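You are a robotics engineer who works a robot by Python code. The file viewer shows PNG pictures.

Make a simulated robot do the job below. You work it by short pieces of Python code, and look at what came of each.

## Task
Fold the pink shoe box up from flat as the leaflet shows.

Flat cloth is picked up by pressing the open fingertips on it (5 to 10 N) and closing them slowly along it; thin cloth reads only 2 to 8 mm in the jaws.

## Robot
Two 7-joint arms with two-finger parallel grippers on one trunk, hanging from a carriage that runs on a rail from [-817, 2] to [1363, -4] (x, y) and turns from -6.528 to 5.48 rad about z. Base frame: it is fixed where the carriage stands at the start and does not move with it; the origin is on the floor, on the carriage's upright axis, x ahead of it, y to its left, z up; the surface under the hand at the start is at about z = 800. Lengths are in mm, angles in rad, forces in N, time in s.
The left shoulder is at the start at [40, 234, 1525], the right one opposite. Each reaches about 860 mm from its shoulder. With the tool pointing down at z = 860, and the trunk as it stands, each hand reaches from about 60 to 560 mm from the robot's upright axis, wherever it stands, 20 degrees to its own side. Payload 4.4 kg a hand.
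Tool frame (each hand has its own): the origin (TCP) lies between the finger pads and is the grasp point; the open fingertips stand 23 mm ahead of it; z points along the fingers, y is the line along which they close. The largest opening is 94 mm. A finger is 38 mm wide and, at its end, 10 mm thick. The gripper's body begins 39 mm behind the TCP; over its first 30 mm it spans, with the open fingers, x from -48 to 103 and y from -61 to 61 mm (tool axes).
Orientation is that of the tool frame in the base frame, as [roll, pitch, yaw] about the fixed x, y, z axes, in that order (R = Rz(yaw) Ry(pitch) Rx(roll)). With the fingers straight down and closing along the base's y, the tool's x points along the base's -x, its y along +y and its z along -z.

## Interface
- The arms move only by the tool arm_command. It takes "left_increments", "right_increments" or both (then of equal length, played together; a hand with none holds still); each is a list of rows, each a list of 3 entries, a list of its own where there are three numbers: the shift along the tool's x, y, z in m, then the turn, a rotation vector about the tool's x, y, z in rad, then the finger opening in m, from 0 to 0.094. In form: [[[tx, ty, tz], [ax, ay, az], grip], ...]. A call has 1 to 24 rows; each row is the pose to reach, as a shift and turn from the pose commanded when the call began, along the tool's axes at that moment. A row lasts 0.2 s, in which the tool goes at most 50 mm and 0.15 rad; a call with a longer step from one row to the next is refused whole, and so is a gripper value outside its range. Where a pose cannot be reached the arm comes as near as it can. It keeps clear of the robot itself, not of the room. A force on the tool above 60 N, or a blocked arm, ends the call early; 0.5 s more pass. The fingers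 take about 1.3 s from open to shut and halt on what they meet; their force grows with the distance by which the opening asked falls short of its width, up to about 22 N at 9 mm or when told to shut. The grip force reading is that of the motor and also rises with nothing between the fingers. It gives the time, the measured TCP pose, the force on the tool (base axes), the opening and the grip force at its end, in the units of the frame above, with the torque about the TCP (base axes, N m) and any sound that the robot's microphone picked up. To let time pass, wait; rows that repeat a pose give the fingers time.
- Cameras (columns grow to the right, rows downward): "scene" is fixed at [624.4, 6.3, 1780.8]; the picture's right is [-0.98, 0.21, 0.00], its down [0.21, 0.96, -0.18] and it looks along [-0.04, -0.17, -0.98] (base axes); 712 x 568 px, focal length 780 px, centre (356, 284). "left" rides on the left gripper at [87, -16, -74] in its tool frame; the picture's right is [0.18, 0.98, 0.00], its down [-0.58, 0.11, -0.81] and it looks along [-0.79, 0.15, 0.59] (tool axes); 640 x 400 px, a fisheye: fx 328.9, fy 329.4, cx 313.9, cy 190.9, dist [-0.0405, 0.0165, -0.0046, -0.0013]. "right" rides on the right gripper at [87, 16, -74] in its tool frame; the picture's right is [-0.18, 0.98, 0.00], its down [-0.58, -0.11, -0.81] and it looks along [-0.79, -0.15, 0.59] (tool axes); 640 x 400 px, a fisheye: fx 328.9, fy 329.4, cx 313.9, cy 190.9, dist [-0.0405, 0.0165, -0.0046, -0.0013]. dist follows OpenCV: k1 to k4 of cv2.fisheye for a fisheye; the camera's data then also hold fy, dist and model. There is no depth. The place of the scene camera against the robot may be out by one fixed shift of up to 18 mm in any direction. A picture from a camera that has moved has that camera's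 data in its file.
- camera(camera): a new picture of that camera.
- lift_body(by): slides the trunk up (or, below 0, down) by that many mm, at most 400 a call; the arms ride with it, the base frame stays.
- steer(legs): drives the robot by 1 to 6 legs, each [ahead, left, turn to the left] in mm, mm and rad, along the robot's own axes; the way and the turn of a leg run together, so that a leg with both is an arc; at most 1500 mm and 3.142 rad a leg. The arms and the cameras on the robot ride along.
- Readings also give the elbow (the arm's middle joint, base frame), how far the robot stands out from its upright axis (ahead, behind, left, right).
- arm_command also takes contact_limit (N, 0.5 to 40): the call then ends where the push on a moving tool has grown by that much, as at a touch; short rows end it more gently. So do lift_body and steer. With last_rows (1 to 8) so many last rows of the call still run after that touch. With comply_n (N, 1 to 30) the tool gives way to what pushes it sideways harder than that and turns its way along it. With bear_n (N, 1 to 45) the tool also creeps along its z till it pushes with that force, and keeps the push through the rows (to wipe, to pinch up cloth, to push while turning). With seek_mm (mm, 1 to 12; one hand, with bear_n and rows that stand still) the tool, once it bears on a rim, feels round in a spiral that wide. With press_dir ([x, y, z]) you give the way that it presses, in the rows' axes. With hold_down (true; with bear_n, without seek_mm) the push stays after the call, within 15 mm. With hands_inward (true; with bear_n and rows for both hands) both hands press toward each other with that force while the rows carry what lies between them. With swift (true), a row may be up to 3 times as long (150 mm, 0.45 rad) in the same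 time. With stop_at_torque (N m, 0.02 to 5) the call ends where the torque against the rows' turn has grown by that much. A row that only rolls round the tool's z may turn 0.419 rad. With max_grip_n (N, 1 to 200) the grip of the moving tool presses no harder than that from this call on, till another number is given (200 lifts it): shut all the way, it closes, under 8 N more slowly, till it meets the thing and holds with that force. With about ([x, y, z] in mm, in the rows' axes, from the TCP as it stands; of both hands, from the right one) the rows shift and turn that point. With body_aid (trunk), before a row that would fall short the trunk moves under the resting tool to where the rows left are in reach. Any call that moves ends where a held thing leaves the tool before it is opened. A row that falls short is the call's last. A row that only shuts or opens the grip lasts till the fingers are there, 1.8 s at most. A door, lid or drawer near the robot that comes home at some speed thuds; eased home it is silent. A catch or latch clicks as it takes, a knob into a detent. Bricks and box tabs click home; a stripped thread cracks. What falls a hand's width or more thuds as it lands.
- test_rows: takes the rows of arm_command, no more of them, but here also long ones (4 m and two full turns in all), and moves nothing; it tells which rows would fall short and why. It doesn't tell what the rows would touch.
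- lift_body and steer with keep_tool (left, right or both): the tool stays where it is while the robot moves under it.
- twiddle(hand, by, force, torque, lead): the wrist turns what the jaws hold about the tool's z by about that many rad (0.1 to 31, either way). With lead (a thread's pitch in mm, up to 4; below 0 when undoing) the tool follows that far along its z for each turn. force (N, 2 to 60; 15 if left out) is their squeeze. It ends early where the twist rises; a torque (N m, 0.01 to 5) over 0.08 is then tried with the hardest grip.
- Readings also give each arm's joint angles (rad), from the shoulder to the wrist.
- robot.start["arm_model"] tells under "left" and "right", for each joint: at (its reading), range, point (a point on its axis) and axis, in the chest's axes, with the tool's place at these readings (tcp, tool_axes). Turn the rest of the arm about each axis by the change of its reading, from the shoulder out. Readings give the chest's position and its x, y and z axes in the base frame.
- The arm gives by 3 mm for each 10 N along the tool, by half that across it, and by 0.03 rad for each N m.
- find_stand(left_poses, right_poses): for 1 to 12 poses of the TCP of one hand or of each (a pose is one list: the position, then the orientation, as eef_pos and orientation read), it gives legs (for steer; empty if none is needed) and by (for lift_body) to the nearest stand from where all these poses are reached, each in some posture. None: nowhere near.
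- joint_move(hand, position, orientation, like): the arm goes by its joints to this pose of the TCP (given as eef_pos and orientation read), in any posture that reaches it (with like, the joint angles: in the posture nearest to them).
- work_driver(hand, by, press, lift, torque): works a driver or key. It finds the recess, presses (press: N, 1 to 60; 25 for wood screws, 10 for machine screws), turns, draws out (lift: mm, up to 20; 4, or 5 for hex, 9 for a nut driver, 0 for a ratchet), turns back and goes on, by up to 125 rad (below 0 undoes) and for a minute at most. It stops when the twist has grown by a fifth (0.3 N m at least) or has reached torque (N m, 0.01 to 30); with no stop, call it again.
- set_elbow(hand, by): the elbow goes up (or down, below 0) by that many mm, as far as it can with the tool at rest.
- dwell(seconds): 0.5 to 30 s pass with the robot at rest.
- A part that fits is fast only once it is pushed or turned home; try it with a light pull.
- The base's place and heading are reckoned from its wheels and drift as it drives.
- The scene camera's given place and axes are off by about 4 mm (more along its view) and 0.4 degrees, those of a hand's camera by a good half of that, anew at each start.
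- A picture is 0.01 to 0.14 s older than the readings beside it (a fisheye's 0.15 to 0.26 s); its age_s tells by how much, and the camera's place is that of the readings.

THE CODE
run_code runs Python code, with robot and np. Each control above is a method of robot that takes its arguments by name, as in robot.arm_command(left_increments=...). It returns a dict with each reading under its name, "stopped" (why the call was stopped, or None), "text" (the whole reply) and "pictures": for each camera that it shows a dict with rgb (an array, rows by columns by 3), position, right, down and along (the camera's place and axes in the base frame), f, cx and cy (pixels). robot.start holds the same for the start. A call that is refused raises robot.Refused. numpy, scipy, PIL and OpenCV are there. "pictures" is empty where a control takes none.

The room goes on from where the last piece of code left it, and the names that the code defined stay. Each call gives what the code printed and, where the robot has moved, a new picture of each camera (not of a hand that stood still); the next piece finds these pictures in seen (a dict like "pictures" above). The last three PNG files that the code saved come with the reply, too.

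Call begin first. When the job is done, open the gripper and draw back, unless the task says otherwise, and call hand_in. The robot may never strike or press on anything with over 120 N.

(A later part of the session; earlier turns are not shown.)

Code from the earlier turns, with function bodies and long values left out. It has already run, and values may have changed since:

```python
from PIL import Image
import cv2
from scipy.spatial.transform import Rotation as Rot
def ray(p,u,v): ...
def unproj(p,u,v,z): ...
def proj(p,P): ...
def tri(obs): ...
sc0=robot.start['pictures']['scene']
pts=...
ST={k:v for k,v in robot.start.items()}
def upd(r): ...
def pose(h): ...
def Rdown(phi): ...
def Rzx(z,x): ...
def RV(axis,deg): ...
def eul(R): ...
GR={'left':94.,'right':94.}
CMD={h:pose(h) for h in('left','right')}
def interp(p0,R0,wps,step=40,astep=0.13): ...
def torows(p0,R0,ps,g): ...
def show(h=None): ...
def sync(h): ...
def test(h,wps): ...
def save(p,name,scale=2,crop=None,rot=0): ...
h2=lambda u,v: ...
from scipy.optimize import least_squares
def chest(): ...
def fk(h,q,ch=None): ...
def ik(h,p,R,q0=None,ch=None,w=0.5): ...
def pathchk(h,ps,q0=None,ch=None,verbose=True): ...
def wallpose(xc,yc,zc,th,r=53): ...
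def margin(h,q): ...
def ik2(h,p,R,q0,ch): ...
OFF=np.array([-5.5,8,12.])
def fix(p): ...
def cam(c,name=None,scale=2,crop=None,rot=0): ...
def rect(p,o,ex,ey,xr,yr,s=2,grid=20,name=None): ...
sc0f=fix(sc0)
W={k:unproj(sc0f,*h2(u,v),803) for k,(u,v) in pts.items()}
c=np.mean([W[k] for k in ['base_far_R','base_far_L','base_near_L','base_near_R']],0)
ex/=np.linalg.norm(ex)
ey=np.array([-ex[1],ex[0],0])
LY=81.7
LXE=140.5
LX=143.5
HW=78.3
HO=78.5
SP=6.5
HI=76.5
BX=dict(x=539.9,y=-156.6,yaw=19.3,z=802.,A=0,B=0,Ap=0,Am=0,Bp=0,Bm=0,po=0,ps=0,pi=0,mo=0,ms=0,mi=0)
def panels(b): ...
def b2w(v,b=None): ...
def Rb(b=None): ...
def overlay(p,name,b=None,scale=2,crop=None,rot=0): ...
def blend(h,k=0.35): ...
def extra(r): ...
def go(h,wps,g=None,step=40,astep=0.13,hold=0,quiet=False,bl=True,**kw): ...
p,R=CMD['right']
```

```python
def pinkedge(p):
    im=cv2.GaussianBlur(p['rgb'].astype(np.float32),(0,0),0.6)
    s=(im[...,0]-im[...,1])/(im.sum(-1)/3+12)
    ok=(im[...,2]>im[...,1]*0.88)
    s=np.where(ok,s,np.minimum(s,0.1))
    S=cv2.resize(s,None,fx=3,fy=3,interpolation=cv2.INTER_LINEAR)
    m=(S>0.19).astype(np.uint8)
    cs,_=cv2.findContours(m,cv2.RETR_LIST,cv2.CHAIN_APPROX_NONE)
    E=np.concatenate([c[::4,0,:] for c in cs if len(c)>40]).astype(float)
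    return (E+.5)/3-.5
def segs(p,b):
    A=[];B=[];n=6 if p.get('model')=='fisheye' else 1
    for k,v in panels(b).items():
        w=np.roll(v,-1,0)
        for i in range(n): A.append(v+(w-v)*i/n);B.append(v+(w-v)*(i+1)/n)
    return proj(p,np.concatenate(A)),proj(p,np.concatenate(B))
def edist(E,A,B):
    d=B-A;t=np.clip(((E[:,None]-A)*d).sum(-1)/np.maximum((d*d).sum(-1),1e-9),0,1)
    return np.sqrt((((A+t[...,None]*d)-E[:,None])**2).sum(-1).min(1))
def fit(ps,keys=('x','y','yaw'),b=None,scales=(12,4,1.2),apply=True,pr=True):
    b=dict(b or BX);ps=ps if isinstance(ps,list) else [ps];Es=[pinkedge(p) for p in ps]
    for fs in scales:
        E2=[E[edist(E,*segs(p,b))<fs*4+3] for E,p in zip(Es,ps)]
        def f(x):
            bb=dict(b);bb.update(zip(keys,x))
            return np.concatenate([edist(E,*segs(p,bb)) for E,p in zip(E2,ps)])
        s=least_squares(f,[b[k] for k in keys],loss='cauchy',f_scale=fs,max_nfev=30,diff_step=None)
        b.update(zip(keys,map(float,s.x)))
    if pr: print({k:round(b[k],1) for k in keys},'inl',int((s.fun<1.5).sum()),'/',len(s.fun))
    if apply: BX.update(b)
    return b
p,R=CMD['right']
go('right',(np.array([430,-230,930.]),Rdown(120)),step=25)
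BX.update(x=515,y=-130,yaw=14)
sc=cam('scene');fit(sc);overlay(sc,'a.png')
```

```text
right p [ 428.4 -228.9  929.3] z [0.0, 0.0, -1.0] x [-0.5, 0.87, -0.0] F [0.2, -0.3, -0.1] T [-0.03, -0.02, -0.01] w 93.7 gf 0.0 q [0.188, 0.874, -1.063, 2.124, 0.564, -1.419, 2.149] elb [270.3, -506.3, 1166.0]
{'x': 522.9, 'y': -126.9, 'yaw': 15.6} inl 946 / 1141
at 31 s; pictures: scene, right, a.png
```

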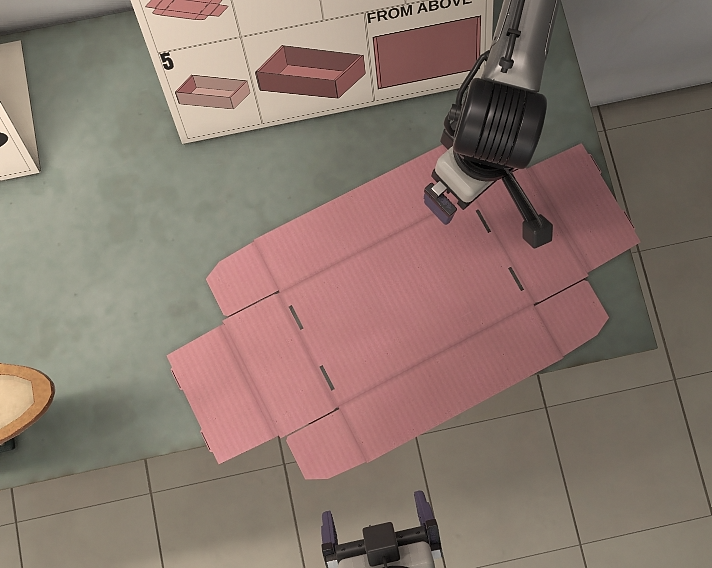

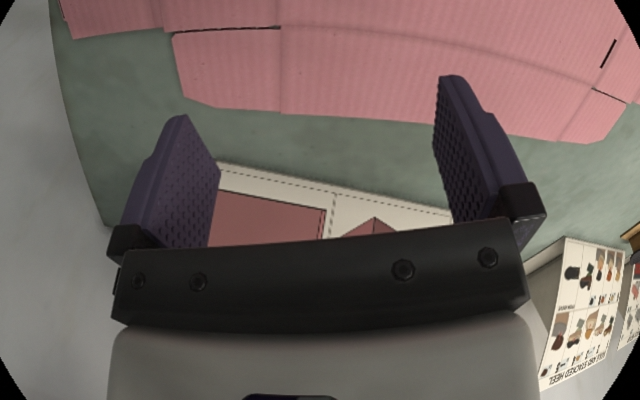

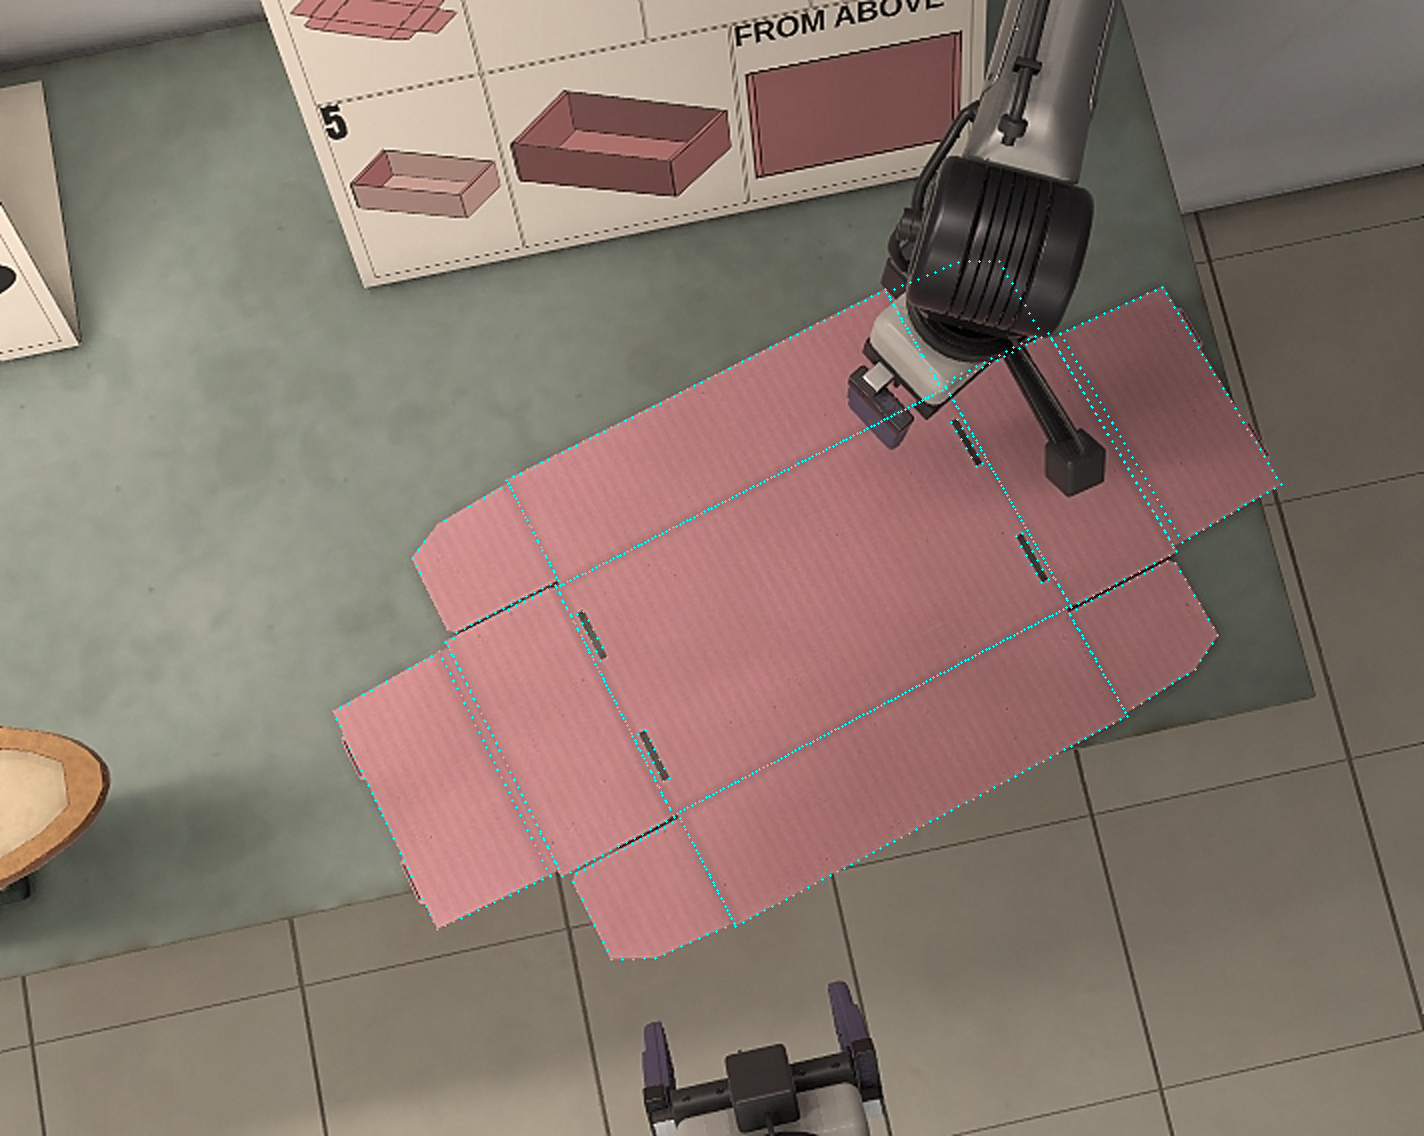

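```python
RH=Rzx([0,-1,0],[-1,0,0])
pg=b2w([95,148,-0.5]);Rg=Rb()@RH
pre=b2w([95,200,-0.5])
test('left',[(pre+[0,20,60],Rg),(pre,Rg),(pg,Rg)])
go('left',[(pre+[0,20,60],Rg),(pre,Rg)],g=40,hold=2)
overlay(cam('left'),'a.png')
```

```text
every row is in reach
left p [559.5  91.7 801.5] z [0.27, -0.96, -0.0] x [-0.96, -0.27, 0.0] F [-0.5, 0.4, -0.2] T [0.01, -0.03, -0.03] w 40.2 gf 0.0 q [0.223, -0.005, 0.117, 0.52, 1.665, -1.436, -0.838] elb [319.1, 234.6, 1063.1]
at 35 s; pictures: scene, left, a.png
```

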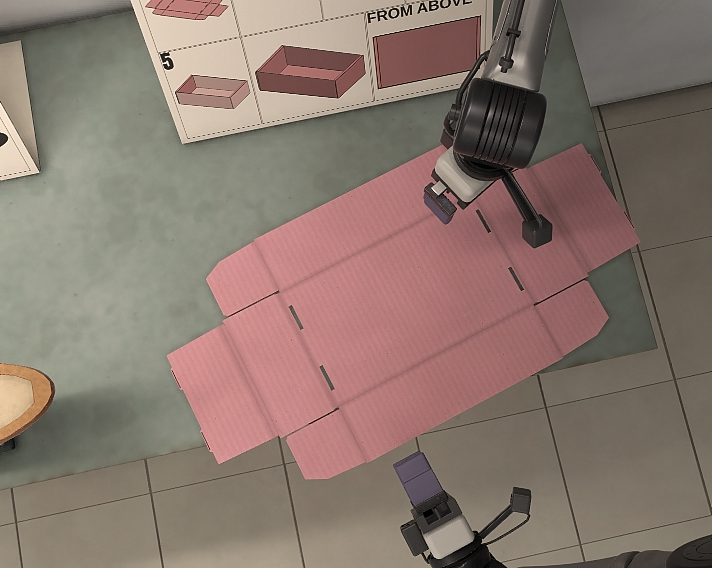

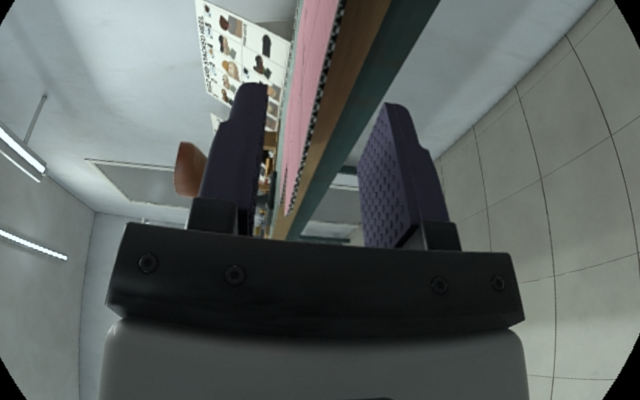

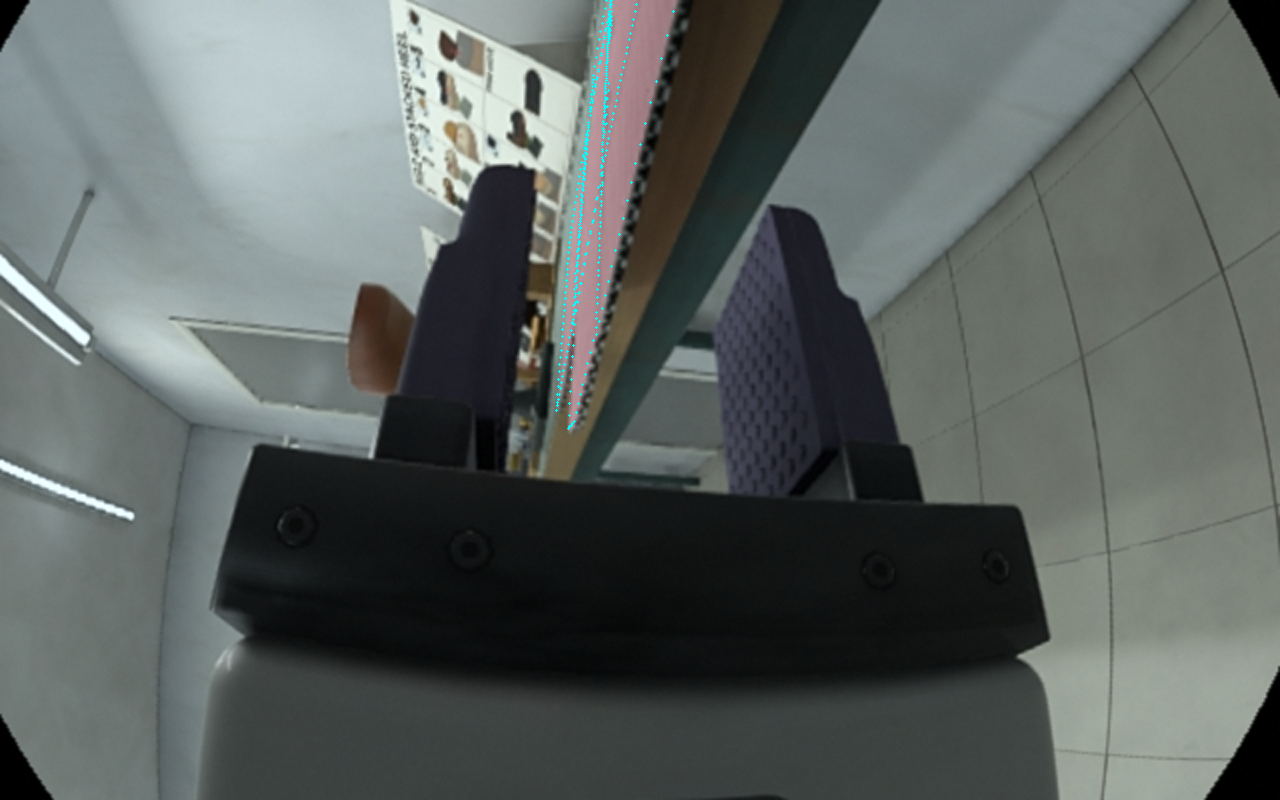

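```python
def grip(h,g,n=1,**kw):
    GR[h]=g
    r=upd(robot.arm_command(**{h+'_increments':[[[0,0,0],[0,0,0],g/1000]]*n},**kw))
    print('grip',h,ST[h+'_gripper_width'],ST[h+'_gripper_force'],'F',ST[h+'_ft_force'],'T',ST[h+'_ft_torque'],r['stopped'] or '',extra(r));return r
def carry_wps(h,x,y,yaw,dz=0,n=None,p0R0=None,b0=None):
    p,R=p0R0 or CMD[h];b0=dict(b0 or BX);pl=Rb(b0).T@(p-b2w([0,0,0],b0));Rl=Rb(b0).T@R
    n=n or int(max(1,abs(yaw-b0['yaw'])/5));w=[]
    for i in range(1,n+1):
        b=dict(b0);t=i/n
        b.update(x=b0['x']+(x-b0['x'])*t,y=b0['y']+(y-b0['y'])*t,yaw=b0['yaw']+(yaw-b0['yaw'])*t,z=b0['z']+dz*t)
        w.append((b2w(pl,b),Rb(b)@Rl))
    return w
go('left',(pg,Rg),step=15,contact_limit=4)
grip('left',0,3)
w=carry_wps('left',490,-91,0)
go('left',w,step=10,astep=0.04,bl=False,hold=1)
BX.update(x=490,y=-91,yaw=0)
sc=cam('scene');fit(sc);overlay(sc,'a.png')
```

```text
left p [576.3  41.  799.5] z [0.27, -0.96, -0.01] x [-0.96, -0.27, 0.0] F [-0.2, 0.5, 0.4] T [0.01, -0.03, -0.01] w 40.2 gf 0.1 q [0.372, -0.066, 0.126, 0.243, 1.656, -1.377, -0.983] elb [374.6, 211.9, 1084.0]
grip left 2.6 22.2 F [-0.8, 0.2, 3.2] T [-0.09, -0.03, -0.03]  
note: left hand out of reach, approached as far as the arm can: row 2 (row 2: the arm is stretched; short by 3.0 mm and 0.035 rad)
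left p [575.9  42.8 801.7] z [0.25, -0.97, 0.0] x [-0.97, -0.25, -0.0] F [-0.3, -0.4, 1.6] T [-0.03, 0.08, 0.02] w 2.6 gf 21.8 q [0.394, -0.061, 0.141, 0.204, 1.635, -1.396, -0.995] elb [379.1, 214.5, 1089.5]
{'x': 520.8, 'y': -124.0, 'yaw': 14.8} inl 926 / 1128
at 41 s; pictures: scene, left, a.png
```

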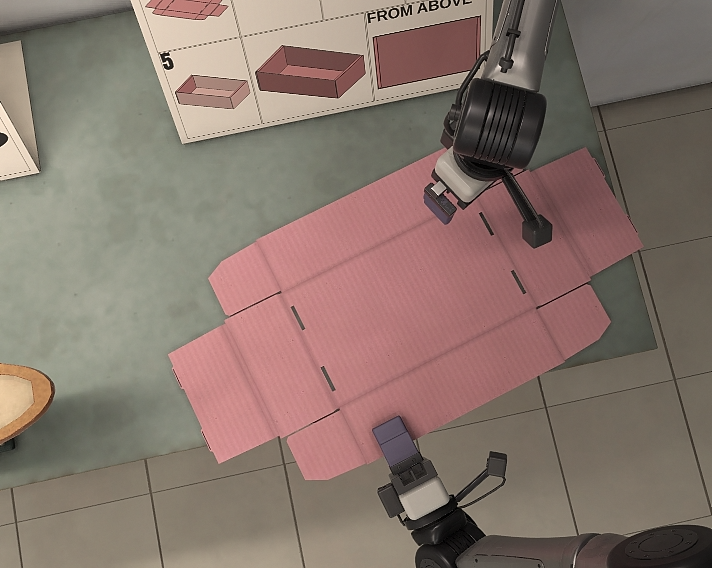

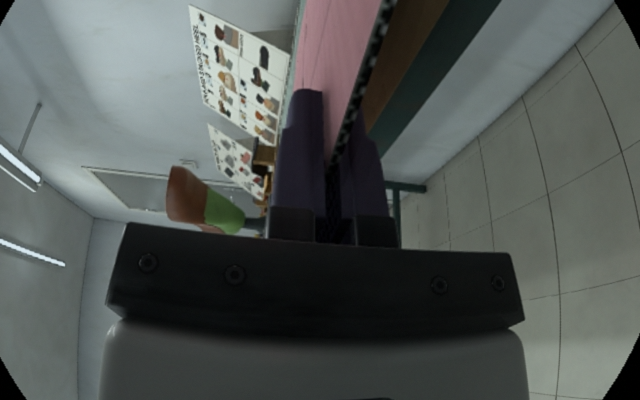

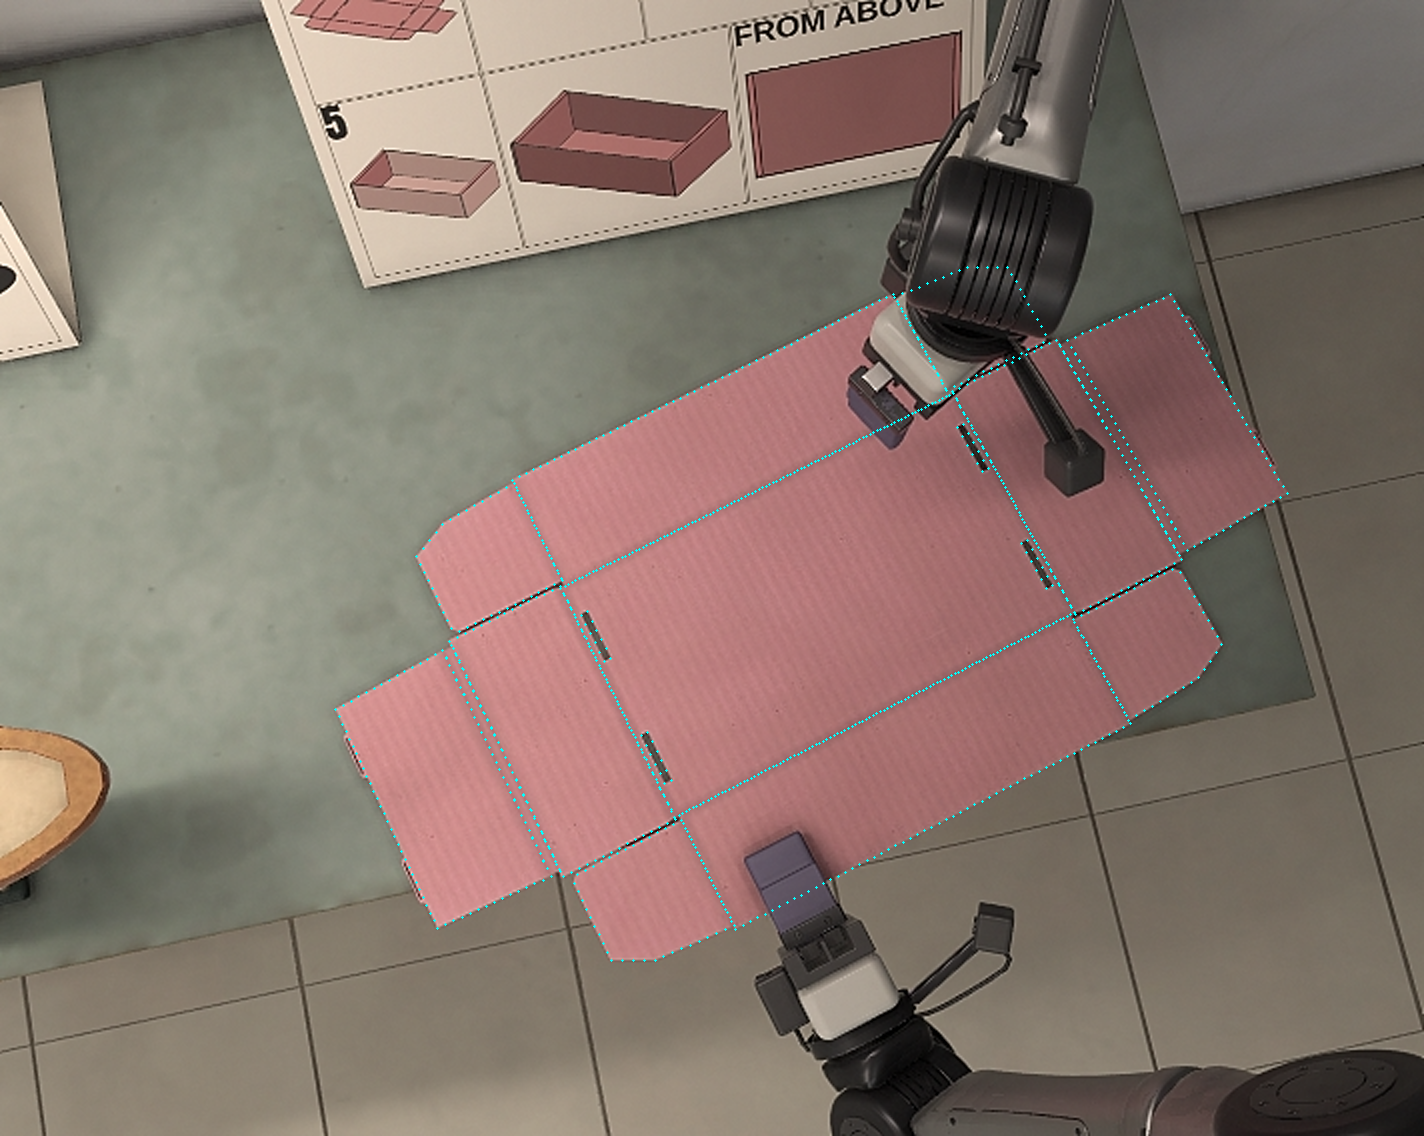

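```python
_go=go
def go(h,wps,**kw):
    r=_go(h,wps,**kw)
    if 'out of reach' in r['text'] or 'short by' in r['text']:
        sync(h);r['stopped']=r['stopped'] or 'short'
    return r
r=upd(robot.lift_body(by=-40,keep_tool='both'));print(r['stopped'],extra(r));sync('left');sync('right');show()
fit(cam('scene'))
p,R=pose('left');CMD['left']=(p,R)
w=carry_wps('left',470,-91,0)
w=[(np.r_[a[:2],802],b_) for a,b_ in w]
go('left',w,step=10,astep=0.04,bl=False,hold=1)
BX.update(x=470,y=-91,yaw=0)
sc=cam('scene');fit(sc);overlay(sc,'a.png')
```

```text
None 
left p [577.6  42.9 800.4] z [0.25, -0.97, -0.0] x [-0.97, -0.25, -0.0] F [0.4, -0.1, -0.4] T [0.04, -0.05, -0.01] w 2.6 gf 21.9 q [0.143, -0.086, 0.08, 0.803, 1.606, -1.361, -0.642] elb [291.0, 202.2, 1017.4]
right p [ 429.6 -231.1  931.4] z [0.0, -0.0, -1.0] x [-0.49, 0.87, -0.0] F [-0.2, 0.3, 0.7] T [0.0, -0.02, -0.02] w 93.7 gf 0.1 q [0.232, 0.915, -1.056, 2.231, 0.616, -1.494, 2.19] elb [275.6, -511.0, 1143.7]
{'x': 520.0, 'y': -124.5, 'yaw': 14.7} inl 917 / 1105
left p [566.7  55.8 803.6] z [-0.0, -1.0, -0.0] x [-1.0, 0.0, -0.0] F [0.7, 0.1, -0.4] T [0.02, -0.01, 0.02] w 2.6 gf 21.8 q [0.253, -0.019, -0.009, 0.656, 1.564, -1.546, -0.663] elb [330.6, 225.8, 1029.5]
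{'x': 470.6, 'y': -91.2, 'yaw': 0.0} inl 1000 / 1220
at 44 s; pictures: scene, left, a.png
```

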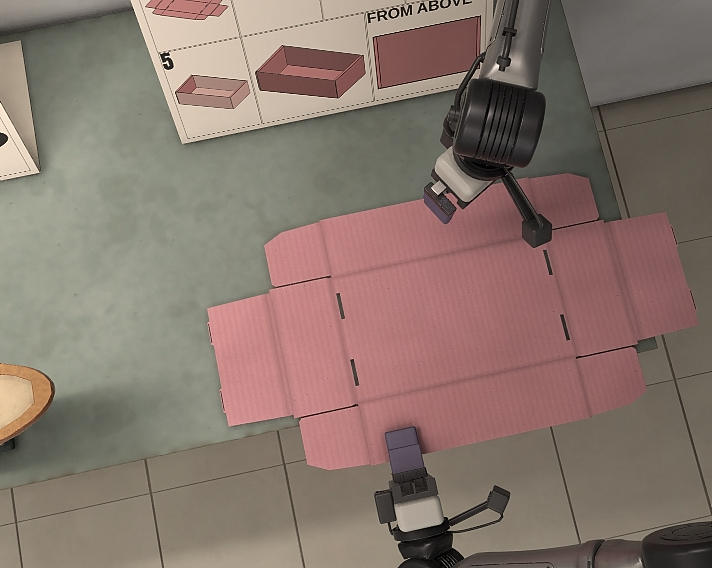

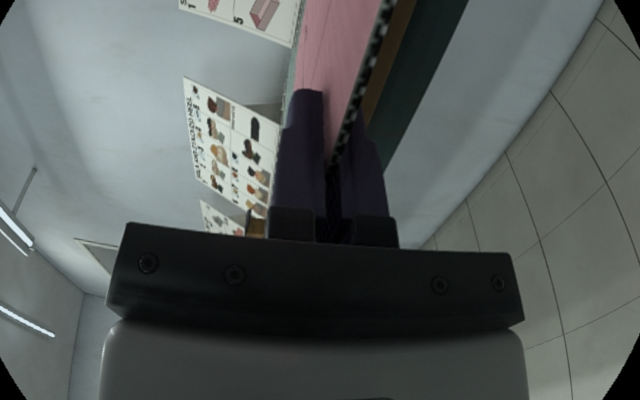

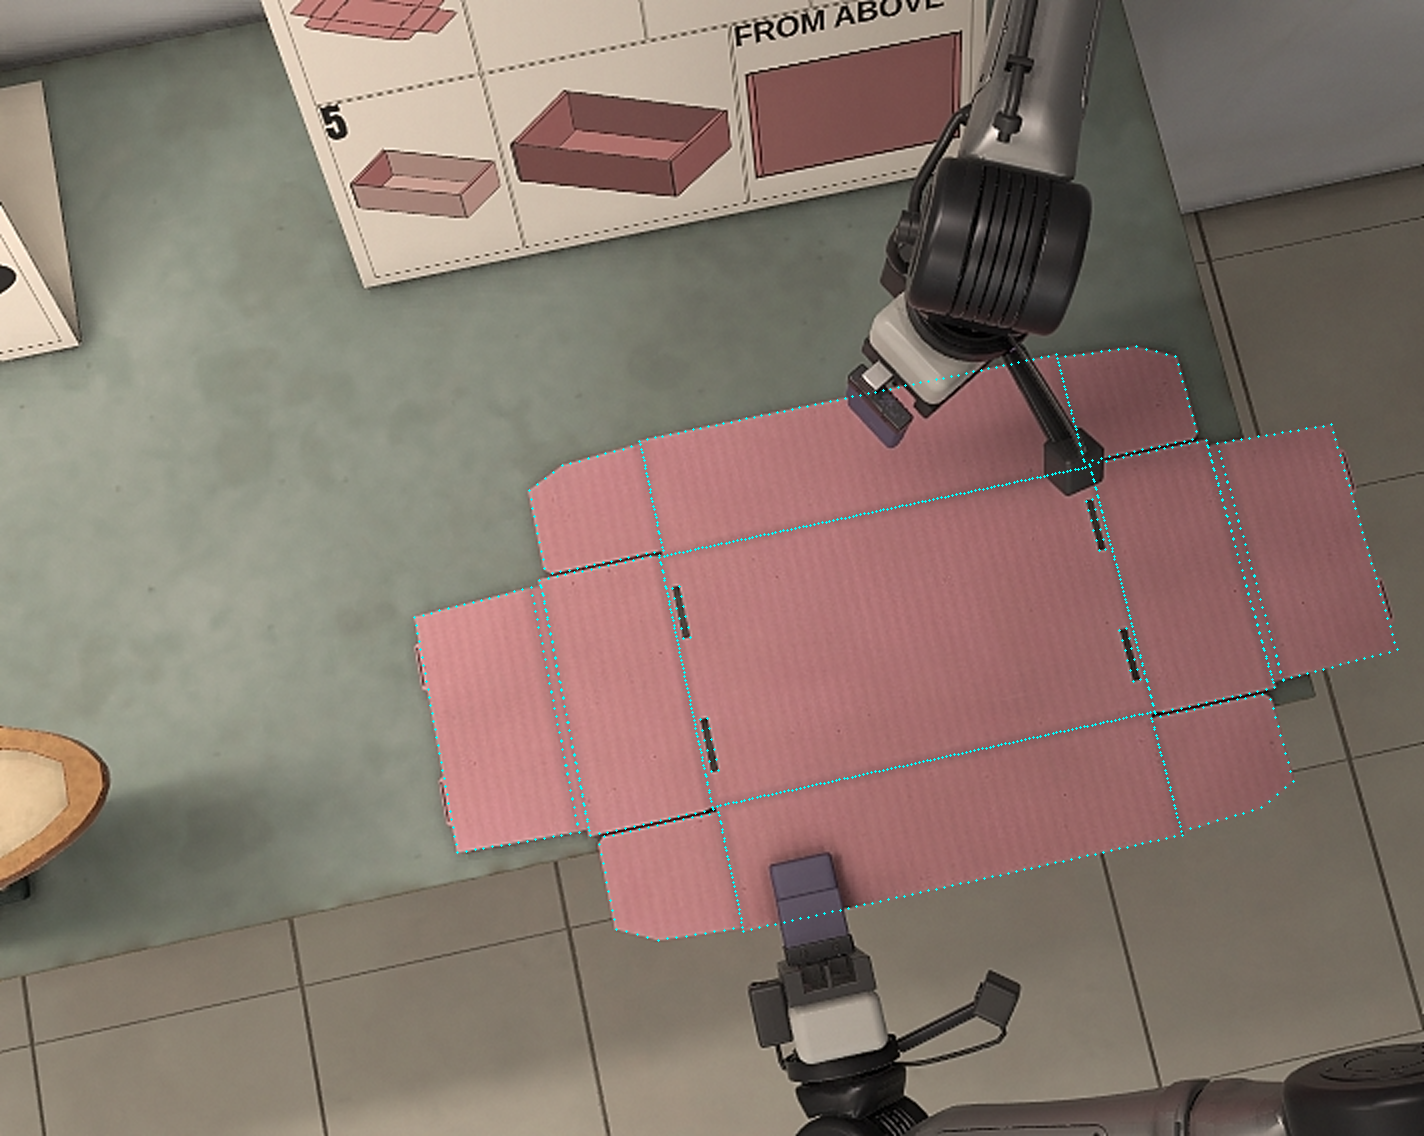

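```python
go('right',(np.array([270,-260,930.]),Rdown(170)),step=25)
grip('left',36,2)
go('left',[(b2w([0,147,-0.3]),Rb()@RH),(b2w([0,LY+52,-0.3]),Rb()@RH)],step=20,hold=2)
grip('left',0,3)
sc=cam('scene');fit(sc)
def rot_wps(p,R,c,axis,angs):
    return [(c+RV(axis,a)@(p-c),RV(axis,a)@R) for a in angs]
def moment(h,c,axis):
    p,_=pose(h);return float((np.array(ST[h+'_ft_torque'])+np.cross((p-c)/1000,ST[h+'_ft_force']))@np.array(axis))
p0,R0=CMD['left'];cA=b2w([0,LY,-0.3]);ax=Rb()@[1,0,0]
print(p0,cA)
for a in(5,10,20,30,45):
    go('left',rot_wps(p0,R0,cA,ax,[a]),astep=0.05,bl=False,hold=3,quiet=True)
    print(a,pose('left')[0],ST['left_ft_force'],ST['left_ft_torque'],ST['left_gripper_width'],'M',round(moment('left',cA,ax),3))
sc=cam('scene');BX['A']=45;fit(sc,keys=('x','y','yaw','A'));overlay(sc,'a.png')
```

```text
STOP stopped in row 7 (right hand): the arm was blocked; the commanded pose is now the measured one | the right forearm leant on something, up to 74 N | hardest press of base, trunk or arm so far: 73 N | stops so far: 1
right p [ 311.7 -241.4  925.8] z [0.01, 0.0, -1.0] x [-0.93, 0.36, -0.01] F [0.0, -0.2, 0.5] T [0.03, -0.04, 0.01] w 93.7 gf 0.1 q [0.098, 1.075, -1.295, 2.403, 0.335, -1.368, 1.73] elb [233.2, -551.4, 1182.4]
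grip left 36.4 0.0 F [-0.6, 0.0, 0.0] T [-0.03, 0.01, -0.02]  the right forearm leant on something, up to 57 N | hardest press of base, trunk or arm so far: 73 N | stops so far: 1
note: the right forearm leant on something, up to 58 N | hardest press of base, trunk or arm so far: 73 N | stops so far: 1
left p [469.2  41.9 803. ] z [0.0, -1.0, -0.01] x [-1.0, -0.0, 0.0] F [-1.0, 0.0, -0.1] T [0.01, 0.02, -0.03] w 36.4 gf 0.0 q [-0.059, -0.051, -0.024, 1.042, 1.539, -1.522, -0.585] elb [218.2, 214.6, 1010.3]
grip left 2.6 22.0 F [-0.8, 0.2, 1.0] T [0.01, -0.04, -0.01]  the right forearm leant on something, up to 55 N | hardest press of base, trunk or arm so far: 73 N | stops so far: 1
{'x': 471.6, 'y': -83.3, 'yaw': 0.2} inl 1009 / 1113
[470.6  42.5 801.7] [471.4  -1.6 801.7]
note: the right forearm leant on something, up to 57 N | hardest press of base, trunk or arm so far: 73 N | stops so far: 1
5 [469.2  41.1 806.7] [-0.2, -0.5, 0.1] [-0.13, -0.06, -0.03] 2.6 M -0.123
note: the right forearm leant on something, up to 57 N | hardest press of base, trunk or arm so far: 73 N | stops so far: 1
10 [470.4  42.9 811.5] [0.8, -0.1, 1.6] [-0.22, 0.05, 0.05] 2.6 M -0.148
note: the right forearm leant on something, up to 57 N | hardest press of base, trunk or arm so far: 73 N | stops so far: 1
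20 [469.1  40.8 820.4] [0.0, -0.2, 1.4] [-0.41, -0.07, 0.04] 2.6 M -0.347
note: the right forearm leant on something, up to 57 N | hardest press of base, trunk or arm so far: 73 N | stops so far: 1
30 [468.   36.5 824.5] [0.6, -1.2, 2.0] [-0.45, -0.07, 0.04] 2.6 M -0.347
note: the right forearm leant on something, up to 56 N | hardest press of base, trunk or arm so far: 73 N | stops so far: 1
45 [469.4  30.2 834.7] [0.8, 0.9, 1.9] [-0.39, -0.01, -0.03] 2.6 M -0.359
{'x': 473.2, 'y': -84.1, 'yaw': 0.5, 'A': 44.2} inl 965 / 1117
at 60 s; hardest press of base, trunk or arm so far: 73 N; pictures: scene, right, left, a.png
```

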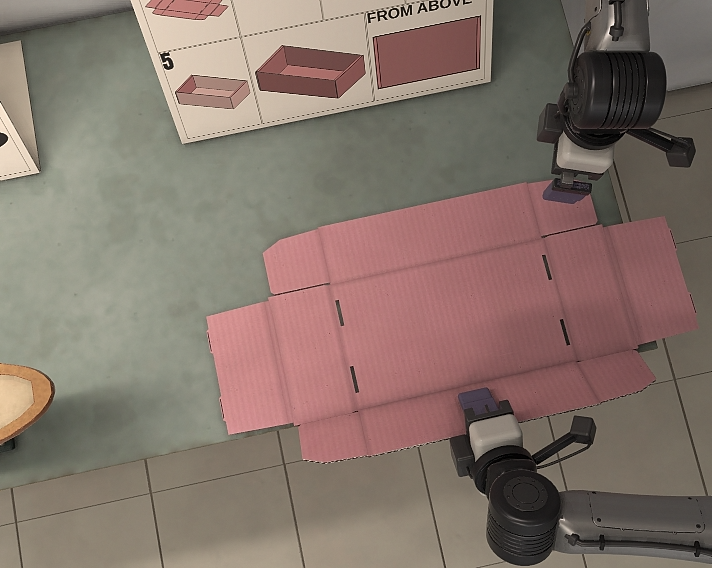

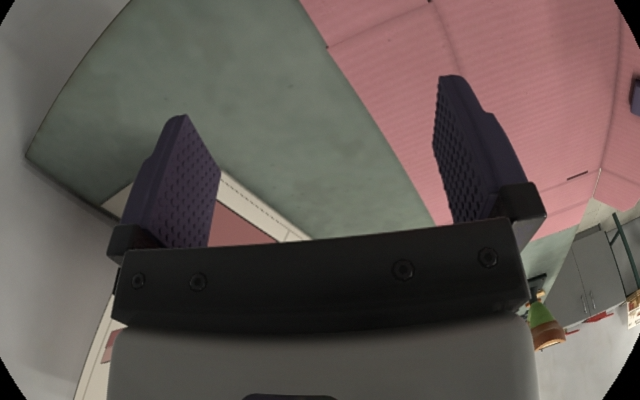

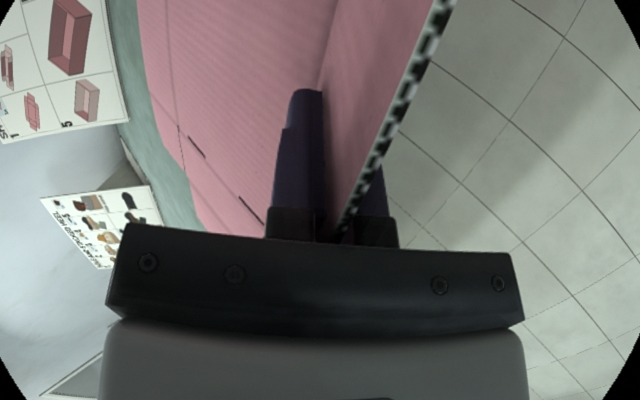

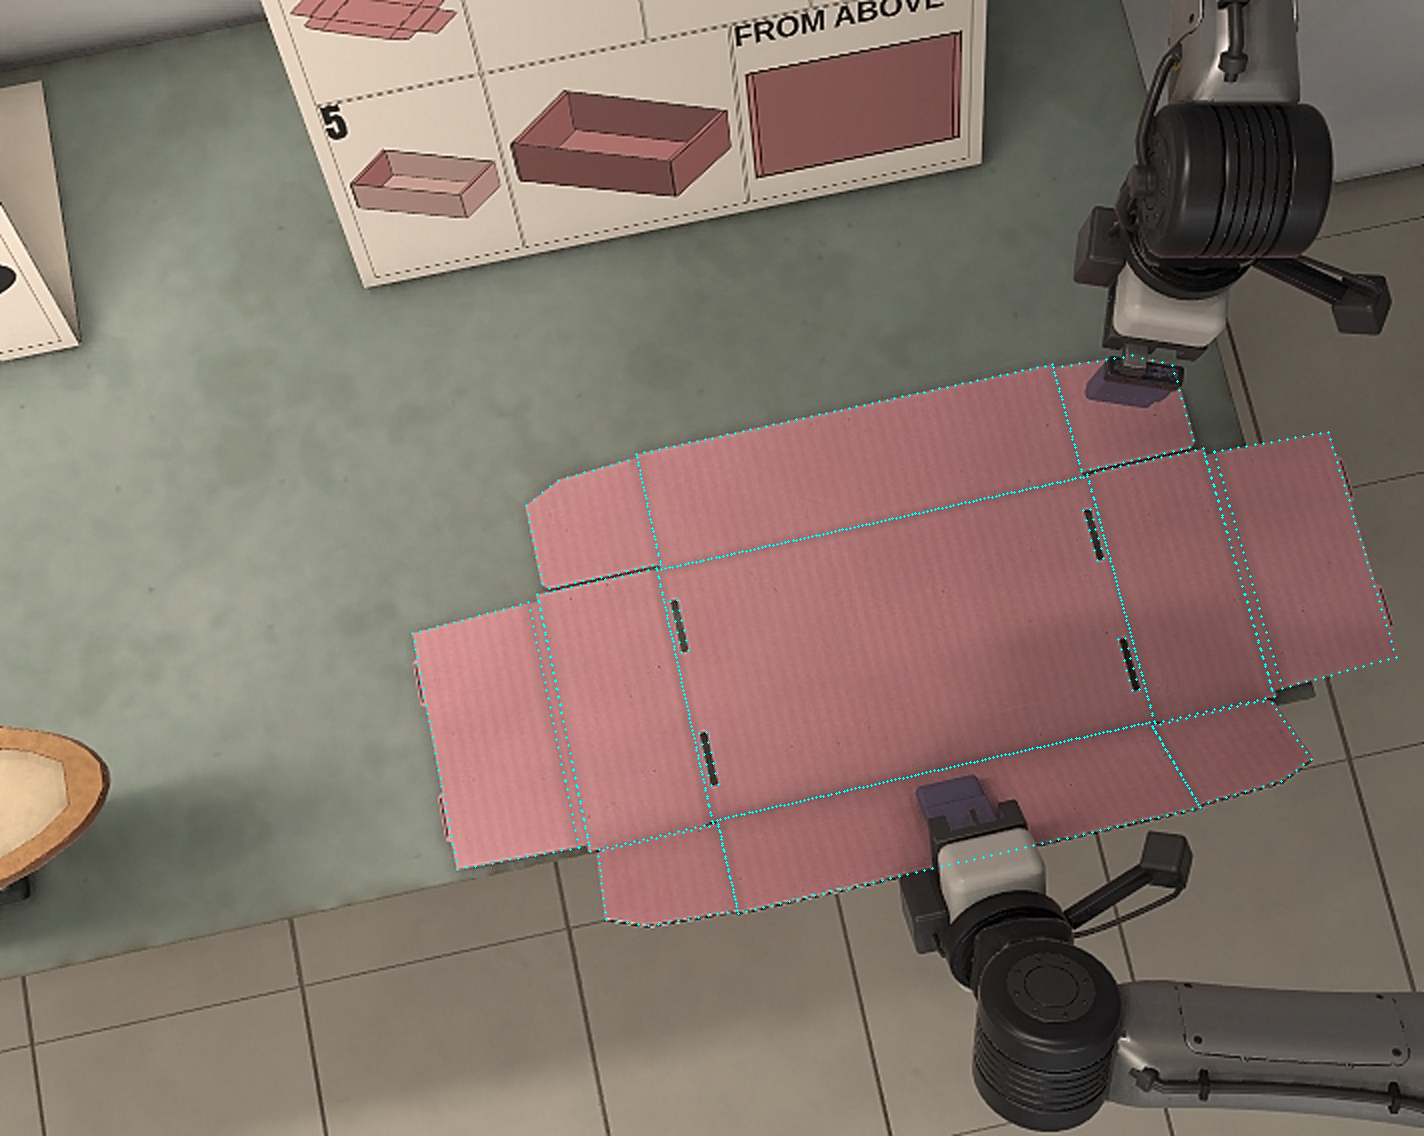

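```python
sync('right')
p,R=CMD['right']
r=go('right',(p+[50,45,0],R),step=12,bl=False,hold=2)
r=upd(robot.dwell(seconds=0.5));print(extra(r));show()
```

```text
STOP stopped in row 2 (right hand): the arm was blocked (forearm on something outside); the commanded pose is now t | the right forearm leant on something, up to 53 N | hardest press of base, trunk or arm so far: 73 N | stops so far: 2
right p [ 312.4 -238.9  926. ] z [0.01, 0.0, -1.0] x [-0.93, 0.36, -0.01] F [-0.3, -0.2, 0.5] T [0.0, 0.02, -0.01] w 93.7 gf 0.1 q [0.101, 1.07, -1.293, 2.403, 0.339, -1.375, 1.728] elb [235.1, -547.6, 1178.4]
the right forearm leant on something, up to 37 N | hardest press of base, trunk or arm so far: 73 N | stops so far: 2
left p [470.7  27.8 835.6] z [0.0, -0.72, -0.7] x [-1.0, -0.01, 0.0] F [-0.1, -0.2, 2.0] T [-0.31, -0.01, 0.0] w 2.6 gf 21.7 q [-0.204, -0.003, -0.262, 1.667, 0.742, -1.307, 0.119] elb [159.4, 227.4, 1010.7]
right p [ 312.3 -238.8  926.2] z [0.01, 0.0, -1.0] x [-0.93, 0.36, -0.01] F [0.0, -0.3, 0.0] T [0.02, 0.04, 0.0] w 93.7 gf 0.0 q [0.101, 1.068, -1.295, 2.405, 0.339, -1.375, 1.728] elb [235.1, -547.6, 1178.4]
at 61 s; hardest press of base, trunk or arm so far: 73 N; pictures: scene
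```

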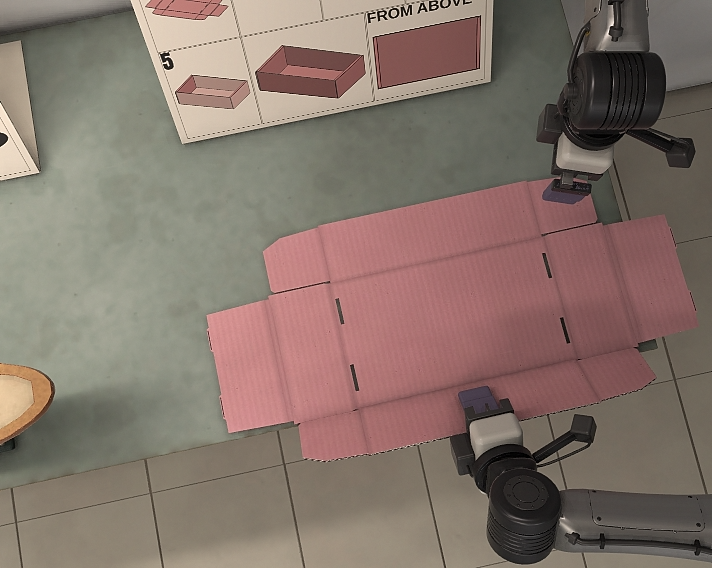

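```python
for i in range(4):
    sync('right');p,R=CMD['right']
    r=go('right',(p+[25,35,-8],R),step=12,bl=False,hold=2)
    if not r['stopped']: break
r=upd(robot.dwell(seconds=0.5));print(extra(r));show()
```

```text
STOP stopped in row 2 (right hand): the arm was blocked (forearm on something outside); the commanded pose is now t | the right forearm leant on something, up to 36 N | hardest press of base, trunk or arm so far: 73 N | stops so far: 3
right p [ 314.5 -238.7  923.7] z [0.01, 0.0, -1.0] x [-0.93, 0.36, -0.01] F [0.1, -0.5, 0.2] T [0.0, 0.0, -0.01] w 93.7 gf 0.0 q [0.106, 1.059, -1.292, 2.398, 0.344, -1.382, 1.724] elb [240.1, -544.4, 1177.0]
note: the right forearm leant on something, up to 15 N | hardest press of base, trunk or arm so far: 73 N | stops so far: 3
right p [ 338.8 -206.7  918.2] z [0.01, 0.0, -1.0] x [-0.93, 0.36, -0.01] F [0.9, 0.7, 0.0] T [-0.01, -0.01, -0.01] w 93.7 gf 0.1 q [0.155, 0.93, -1.276, 2.34, 0.379, -1.468, 1.707] elb [257.0, -516.6, 1140.4]
hardest press of base, trunk or arm so far: 73 N | stops so far: 3
left p [469.5  24.1 836.3] z [0.01, -0.72, -0.69] x [-1.0, -0.01, -0.0] F [-0.1, 1.0, 1.1] T [-0.26, 0.01, -0.01] w 2.6 gf 22.4 q [-0.204, -0.002, -0.26, 1.667, 0.75, -1.307, 0.113] elb [162.3, 227.6, 1011.1]
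right p [ 338.6 -206.8  918.1] z [0.01, -0.0, -1.0] x [-0.93, 0.36, -0.01] F [-0.4, -0.2, -0.2] T [-0.01, 0.02, 0.03] w 93.7 gf 0.1 q [0.154, 0.93, -1.278, 2.34, 0.379, -1.466, 1.707] elb [257.0, -516.6, 1140.4]
at 64 s; hardest press of base, trunk or arm so far: 73 N; pictures: scene, right, left
```

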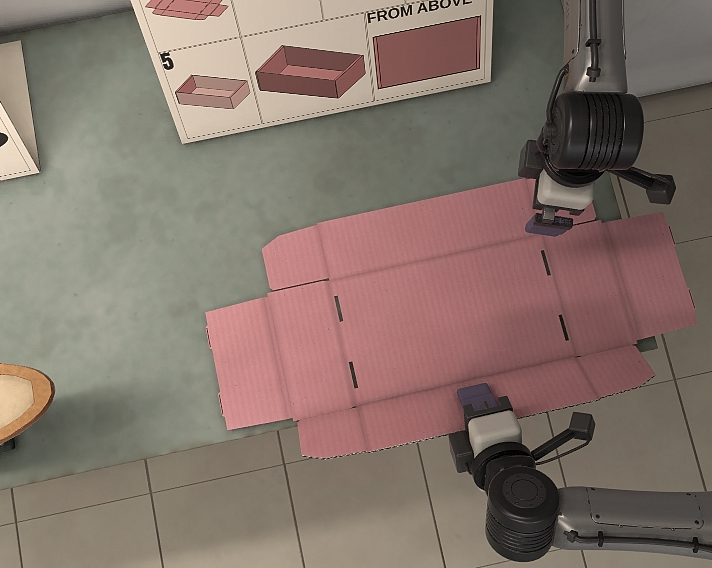

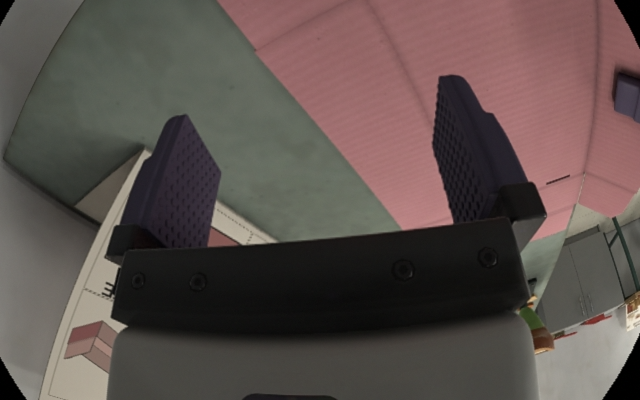

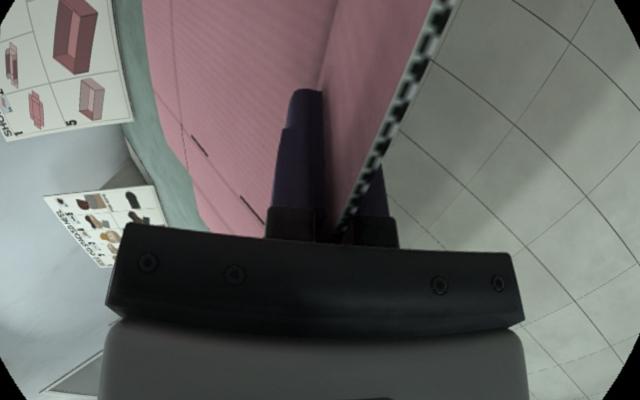

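```python
class Halt(Exception): pass
LB=np.array([0,-391,800.]);LU=np.array([0,-0.48,0.877]);LN=np.array([0,0.877,0.48])
def leafdist(P):
    P=np.array(P,float);t=np.clip((P-LB)@LU,0,310);x=np.clip(P[0],346,768)
    return np.linalg.norm(P-(LB+LU*t+[x,0,0]))
def guard(h,ps):
    q=np.array(ST[h+'_joint angles'],float)
    idx=sorted(set(list(range(0,len(ps),2))+[len(ps)-1]))
    for i in idx:
        p,R=ps[i];q,e=ik(h,p,R,q);P=fk(h,q)[2]
        if P[3][1]<min(-495,ST[h+'_elbow'][1]-2): raise Halt('guard: elbow would go to %s at %s'%(P[3],p))
        for X,rad in((P[3],85),((P[3]+P[5])/2,70),(P[5],75),(p-R[:,2]*70,75),(p+R@[95,0,-74],35)):
            if leafdist(X)<rad: raise Halt('guard: leaflet near %s at %s'%(X,p))
def go(h,wps,g=None,step=40,astep=0.13,hold=0,quiet=False,bl=True,maystop=False,chunk=None,**kw):
    if isinstance(wps,tuple): wps=[wps]
    if g is not None: GR[h]=g
    if bl: blend(h)
    p0,R0=CMD[h]
    ps=interp(p0,R0,[(p,R0 if R is None else R) for p,R in wps],step,astep)
    guard(h,ps)
    ps+= [ps[-1]]*hold
    r=None;n=chunk or 24
    while ps:
        ch,ps=ps[:n],ps[n:]
        p0,R0=CMD[h]
        r=upd(robot.arm_command(**{h+'_increments':torows(p0,R0,ch,GR[h])},**kw))
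        CMD[h]=ch[-1]
        e=extra(r)
        if 'leant' in e or 'short by' in e or 'out of reach' in e:
            sync(h);show(h);raise Halt(str(r['stopped'])+' '+e)
        if r['stopped']:
            print('STOP',r['stopped'][:110],'|',e);sync(h)
            if not maystop: show(h);raise Halt('stopped')
            break
        if 'bear_n' in kw: sync(h)
        if e: print('note:',e)
        if ST['right_elbow'][1]<-505 and h=='right' and ps: raise Halt('elbow %s'%ST['right_elbow'])
    if not quiet: show(h)
    return r
def extra(r):
    ls=[l for l in r['text'].split('\n') if not any(l.startswith(s) for s in('clock','left_','right_','trunk travel','robot x','stands out','chest','left joints allow','right joints allow','stopped in','hardest press','stops so far'))]
    return ' | '.join(l for l in ls if l.strip())
r=upd(robot.set_elbow(hand='right',by=-60));print(r['stopped'],extra(r));sync('right');show('right')
sync('left');p,R=CMD['left'];print(p,p+R[:,2]*44,np.degrees(np.arcsin(-R[2,2])))
sc=cam('scene');fit(sc,keys=('x','y','yaw','A'));print(b2w([0,LY,0]))
```

```text
None 
right p [ 338.8 -206.6  918. ] z [0.01, -0.0, -1.0] x [-0.93, 0.36, -0.01] F [-0.4, 0.4, 0.0] T [0.0, 0.02, -0.01] w 93.7 gf 0.1 q [-0.412, 0.609, -0.562, 2.34, 0.229, -1.642, 1.159] elb [104.7, -436.7, 1084.1]
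[469.6  24.  836.1] [469.8  -7.7 805.6] 43.842913428985675
{'x': 473.4, 'y': -90.0, 'yaw': 0.6, 'A': 43.4} inl 913 / 1191
[472.6  -8.3 802. ]
at 66 s; hardest press of base, trunk or arm so far: 73 N; pictures: scene
```

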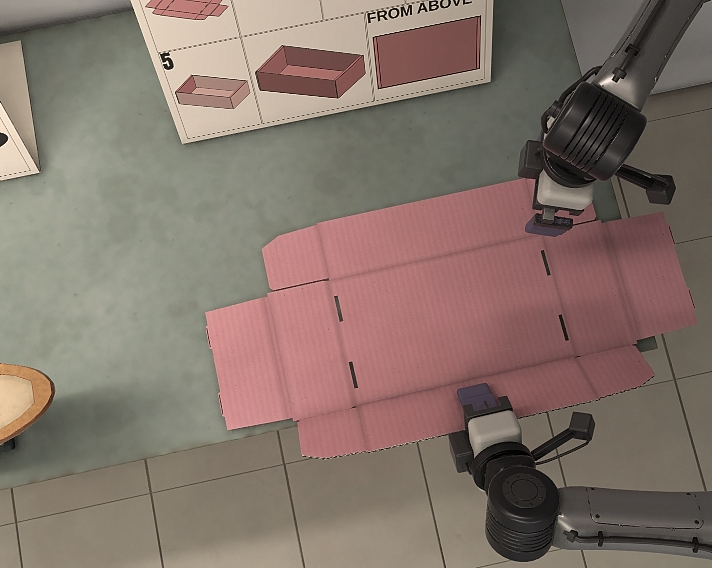

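```python
def wallp(c,th,r,yaw=0):
    Rr=RV([0,0,1],yaw)@RV([1,0,0],th)
    return np.array(c,float)+Rr@np.array([0,r,0]),Rr@RH
cA=np.array([470,-8,803.]);ax=np.array([1.,0,0])
test('left',[wallp(cA,a,44) for a in(60,75,90,100,110,120,130)])
def sweep(c,angs,r,h='left'):
    for a in angs:
        go(h,wallp(c,a,r),astep=0.06,bl=False,hold=3,quiet=True)
        p,R=pose(h)
        print(a,'meas %.1f'%np.degrees(np.arctan2(-R[2,2],-R[1,2])),p+R[:,2]*r,ST[h+'_ft_force'],ST[h+'_ft_torque'],'M',round(moment(h,c,ax),3))
sweep(cA,(55,70,85,100,110,103,96,90),44)
show('left')
```

```text
every row is in reach
55 meas 54.6 [470.2  -1.3 802.8] [0.0, -1.4, 1.2] [-0.33, 0.03, 0.0] M -0.241
70 meas 70.2 [470.9  -0.  803.6] [0.9, 1.7, 1.3] [-0.3, 0.1, 0.01] M -0.342
85 meas 84.8 [471.4  -1.7 802.5] [-0.1, 0.0, 0.9] [-0.26, 0.08, -0.01] M -0.251
100 meas 100.0 [471.2  -2.4 802.5] [-1.0, -2.1, 0.5] [-0.27, 0.03, -0.05] M -0.181
110 meas 110.1 [471.3  -2.4 802.2] [1.1, 0.9, 0.2] [-0.22, 0.2, -0.01] M -0.258
103 meas 103.1 [470.6  -1.6 801.6] [-0.1, -0.1, 1.0] [-0.16, 0.02, 0.01] M -0.159
96 meas 96.3 [471.6  -1.3 801.9] [0.5, 1.3, 0.2] [-0.14, -0.08, 0.0] M -0.195
90 meas 90.2 [470.6  -0.  801.6] [0.8, -0.2, 0.4] [-0.07, 0.01, -0.05] M -0.058
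left p [470.5  -0.2 845.6] z [0.0, 0.0, -1.0] x [-1.0, -0.0, -0.0] F [0.8, -0.2, 0.4] T [-0.07, 0.01, -0.05] w 2.6 gf 21.8 q [-0.059, -0.056, -0.641, 1.672, -0.086, -1.658, 0.634] elb [208.6, 193.8, 1011.3]
at 79 s; hardest press of base, trunk or arm so far: 73 N; pictures: scene, left
```

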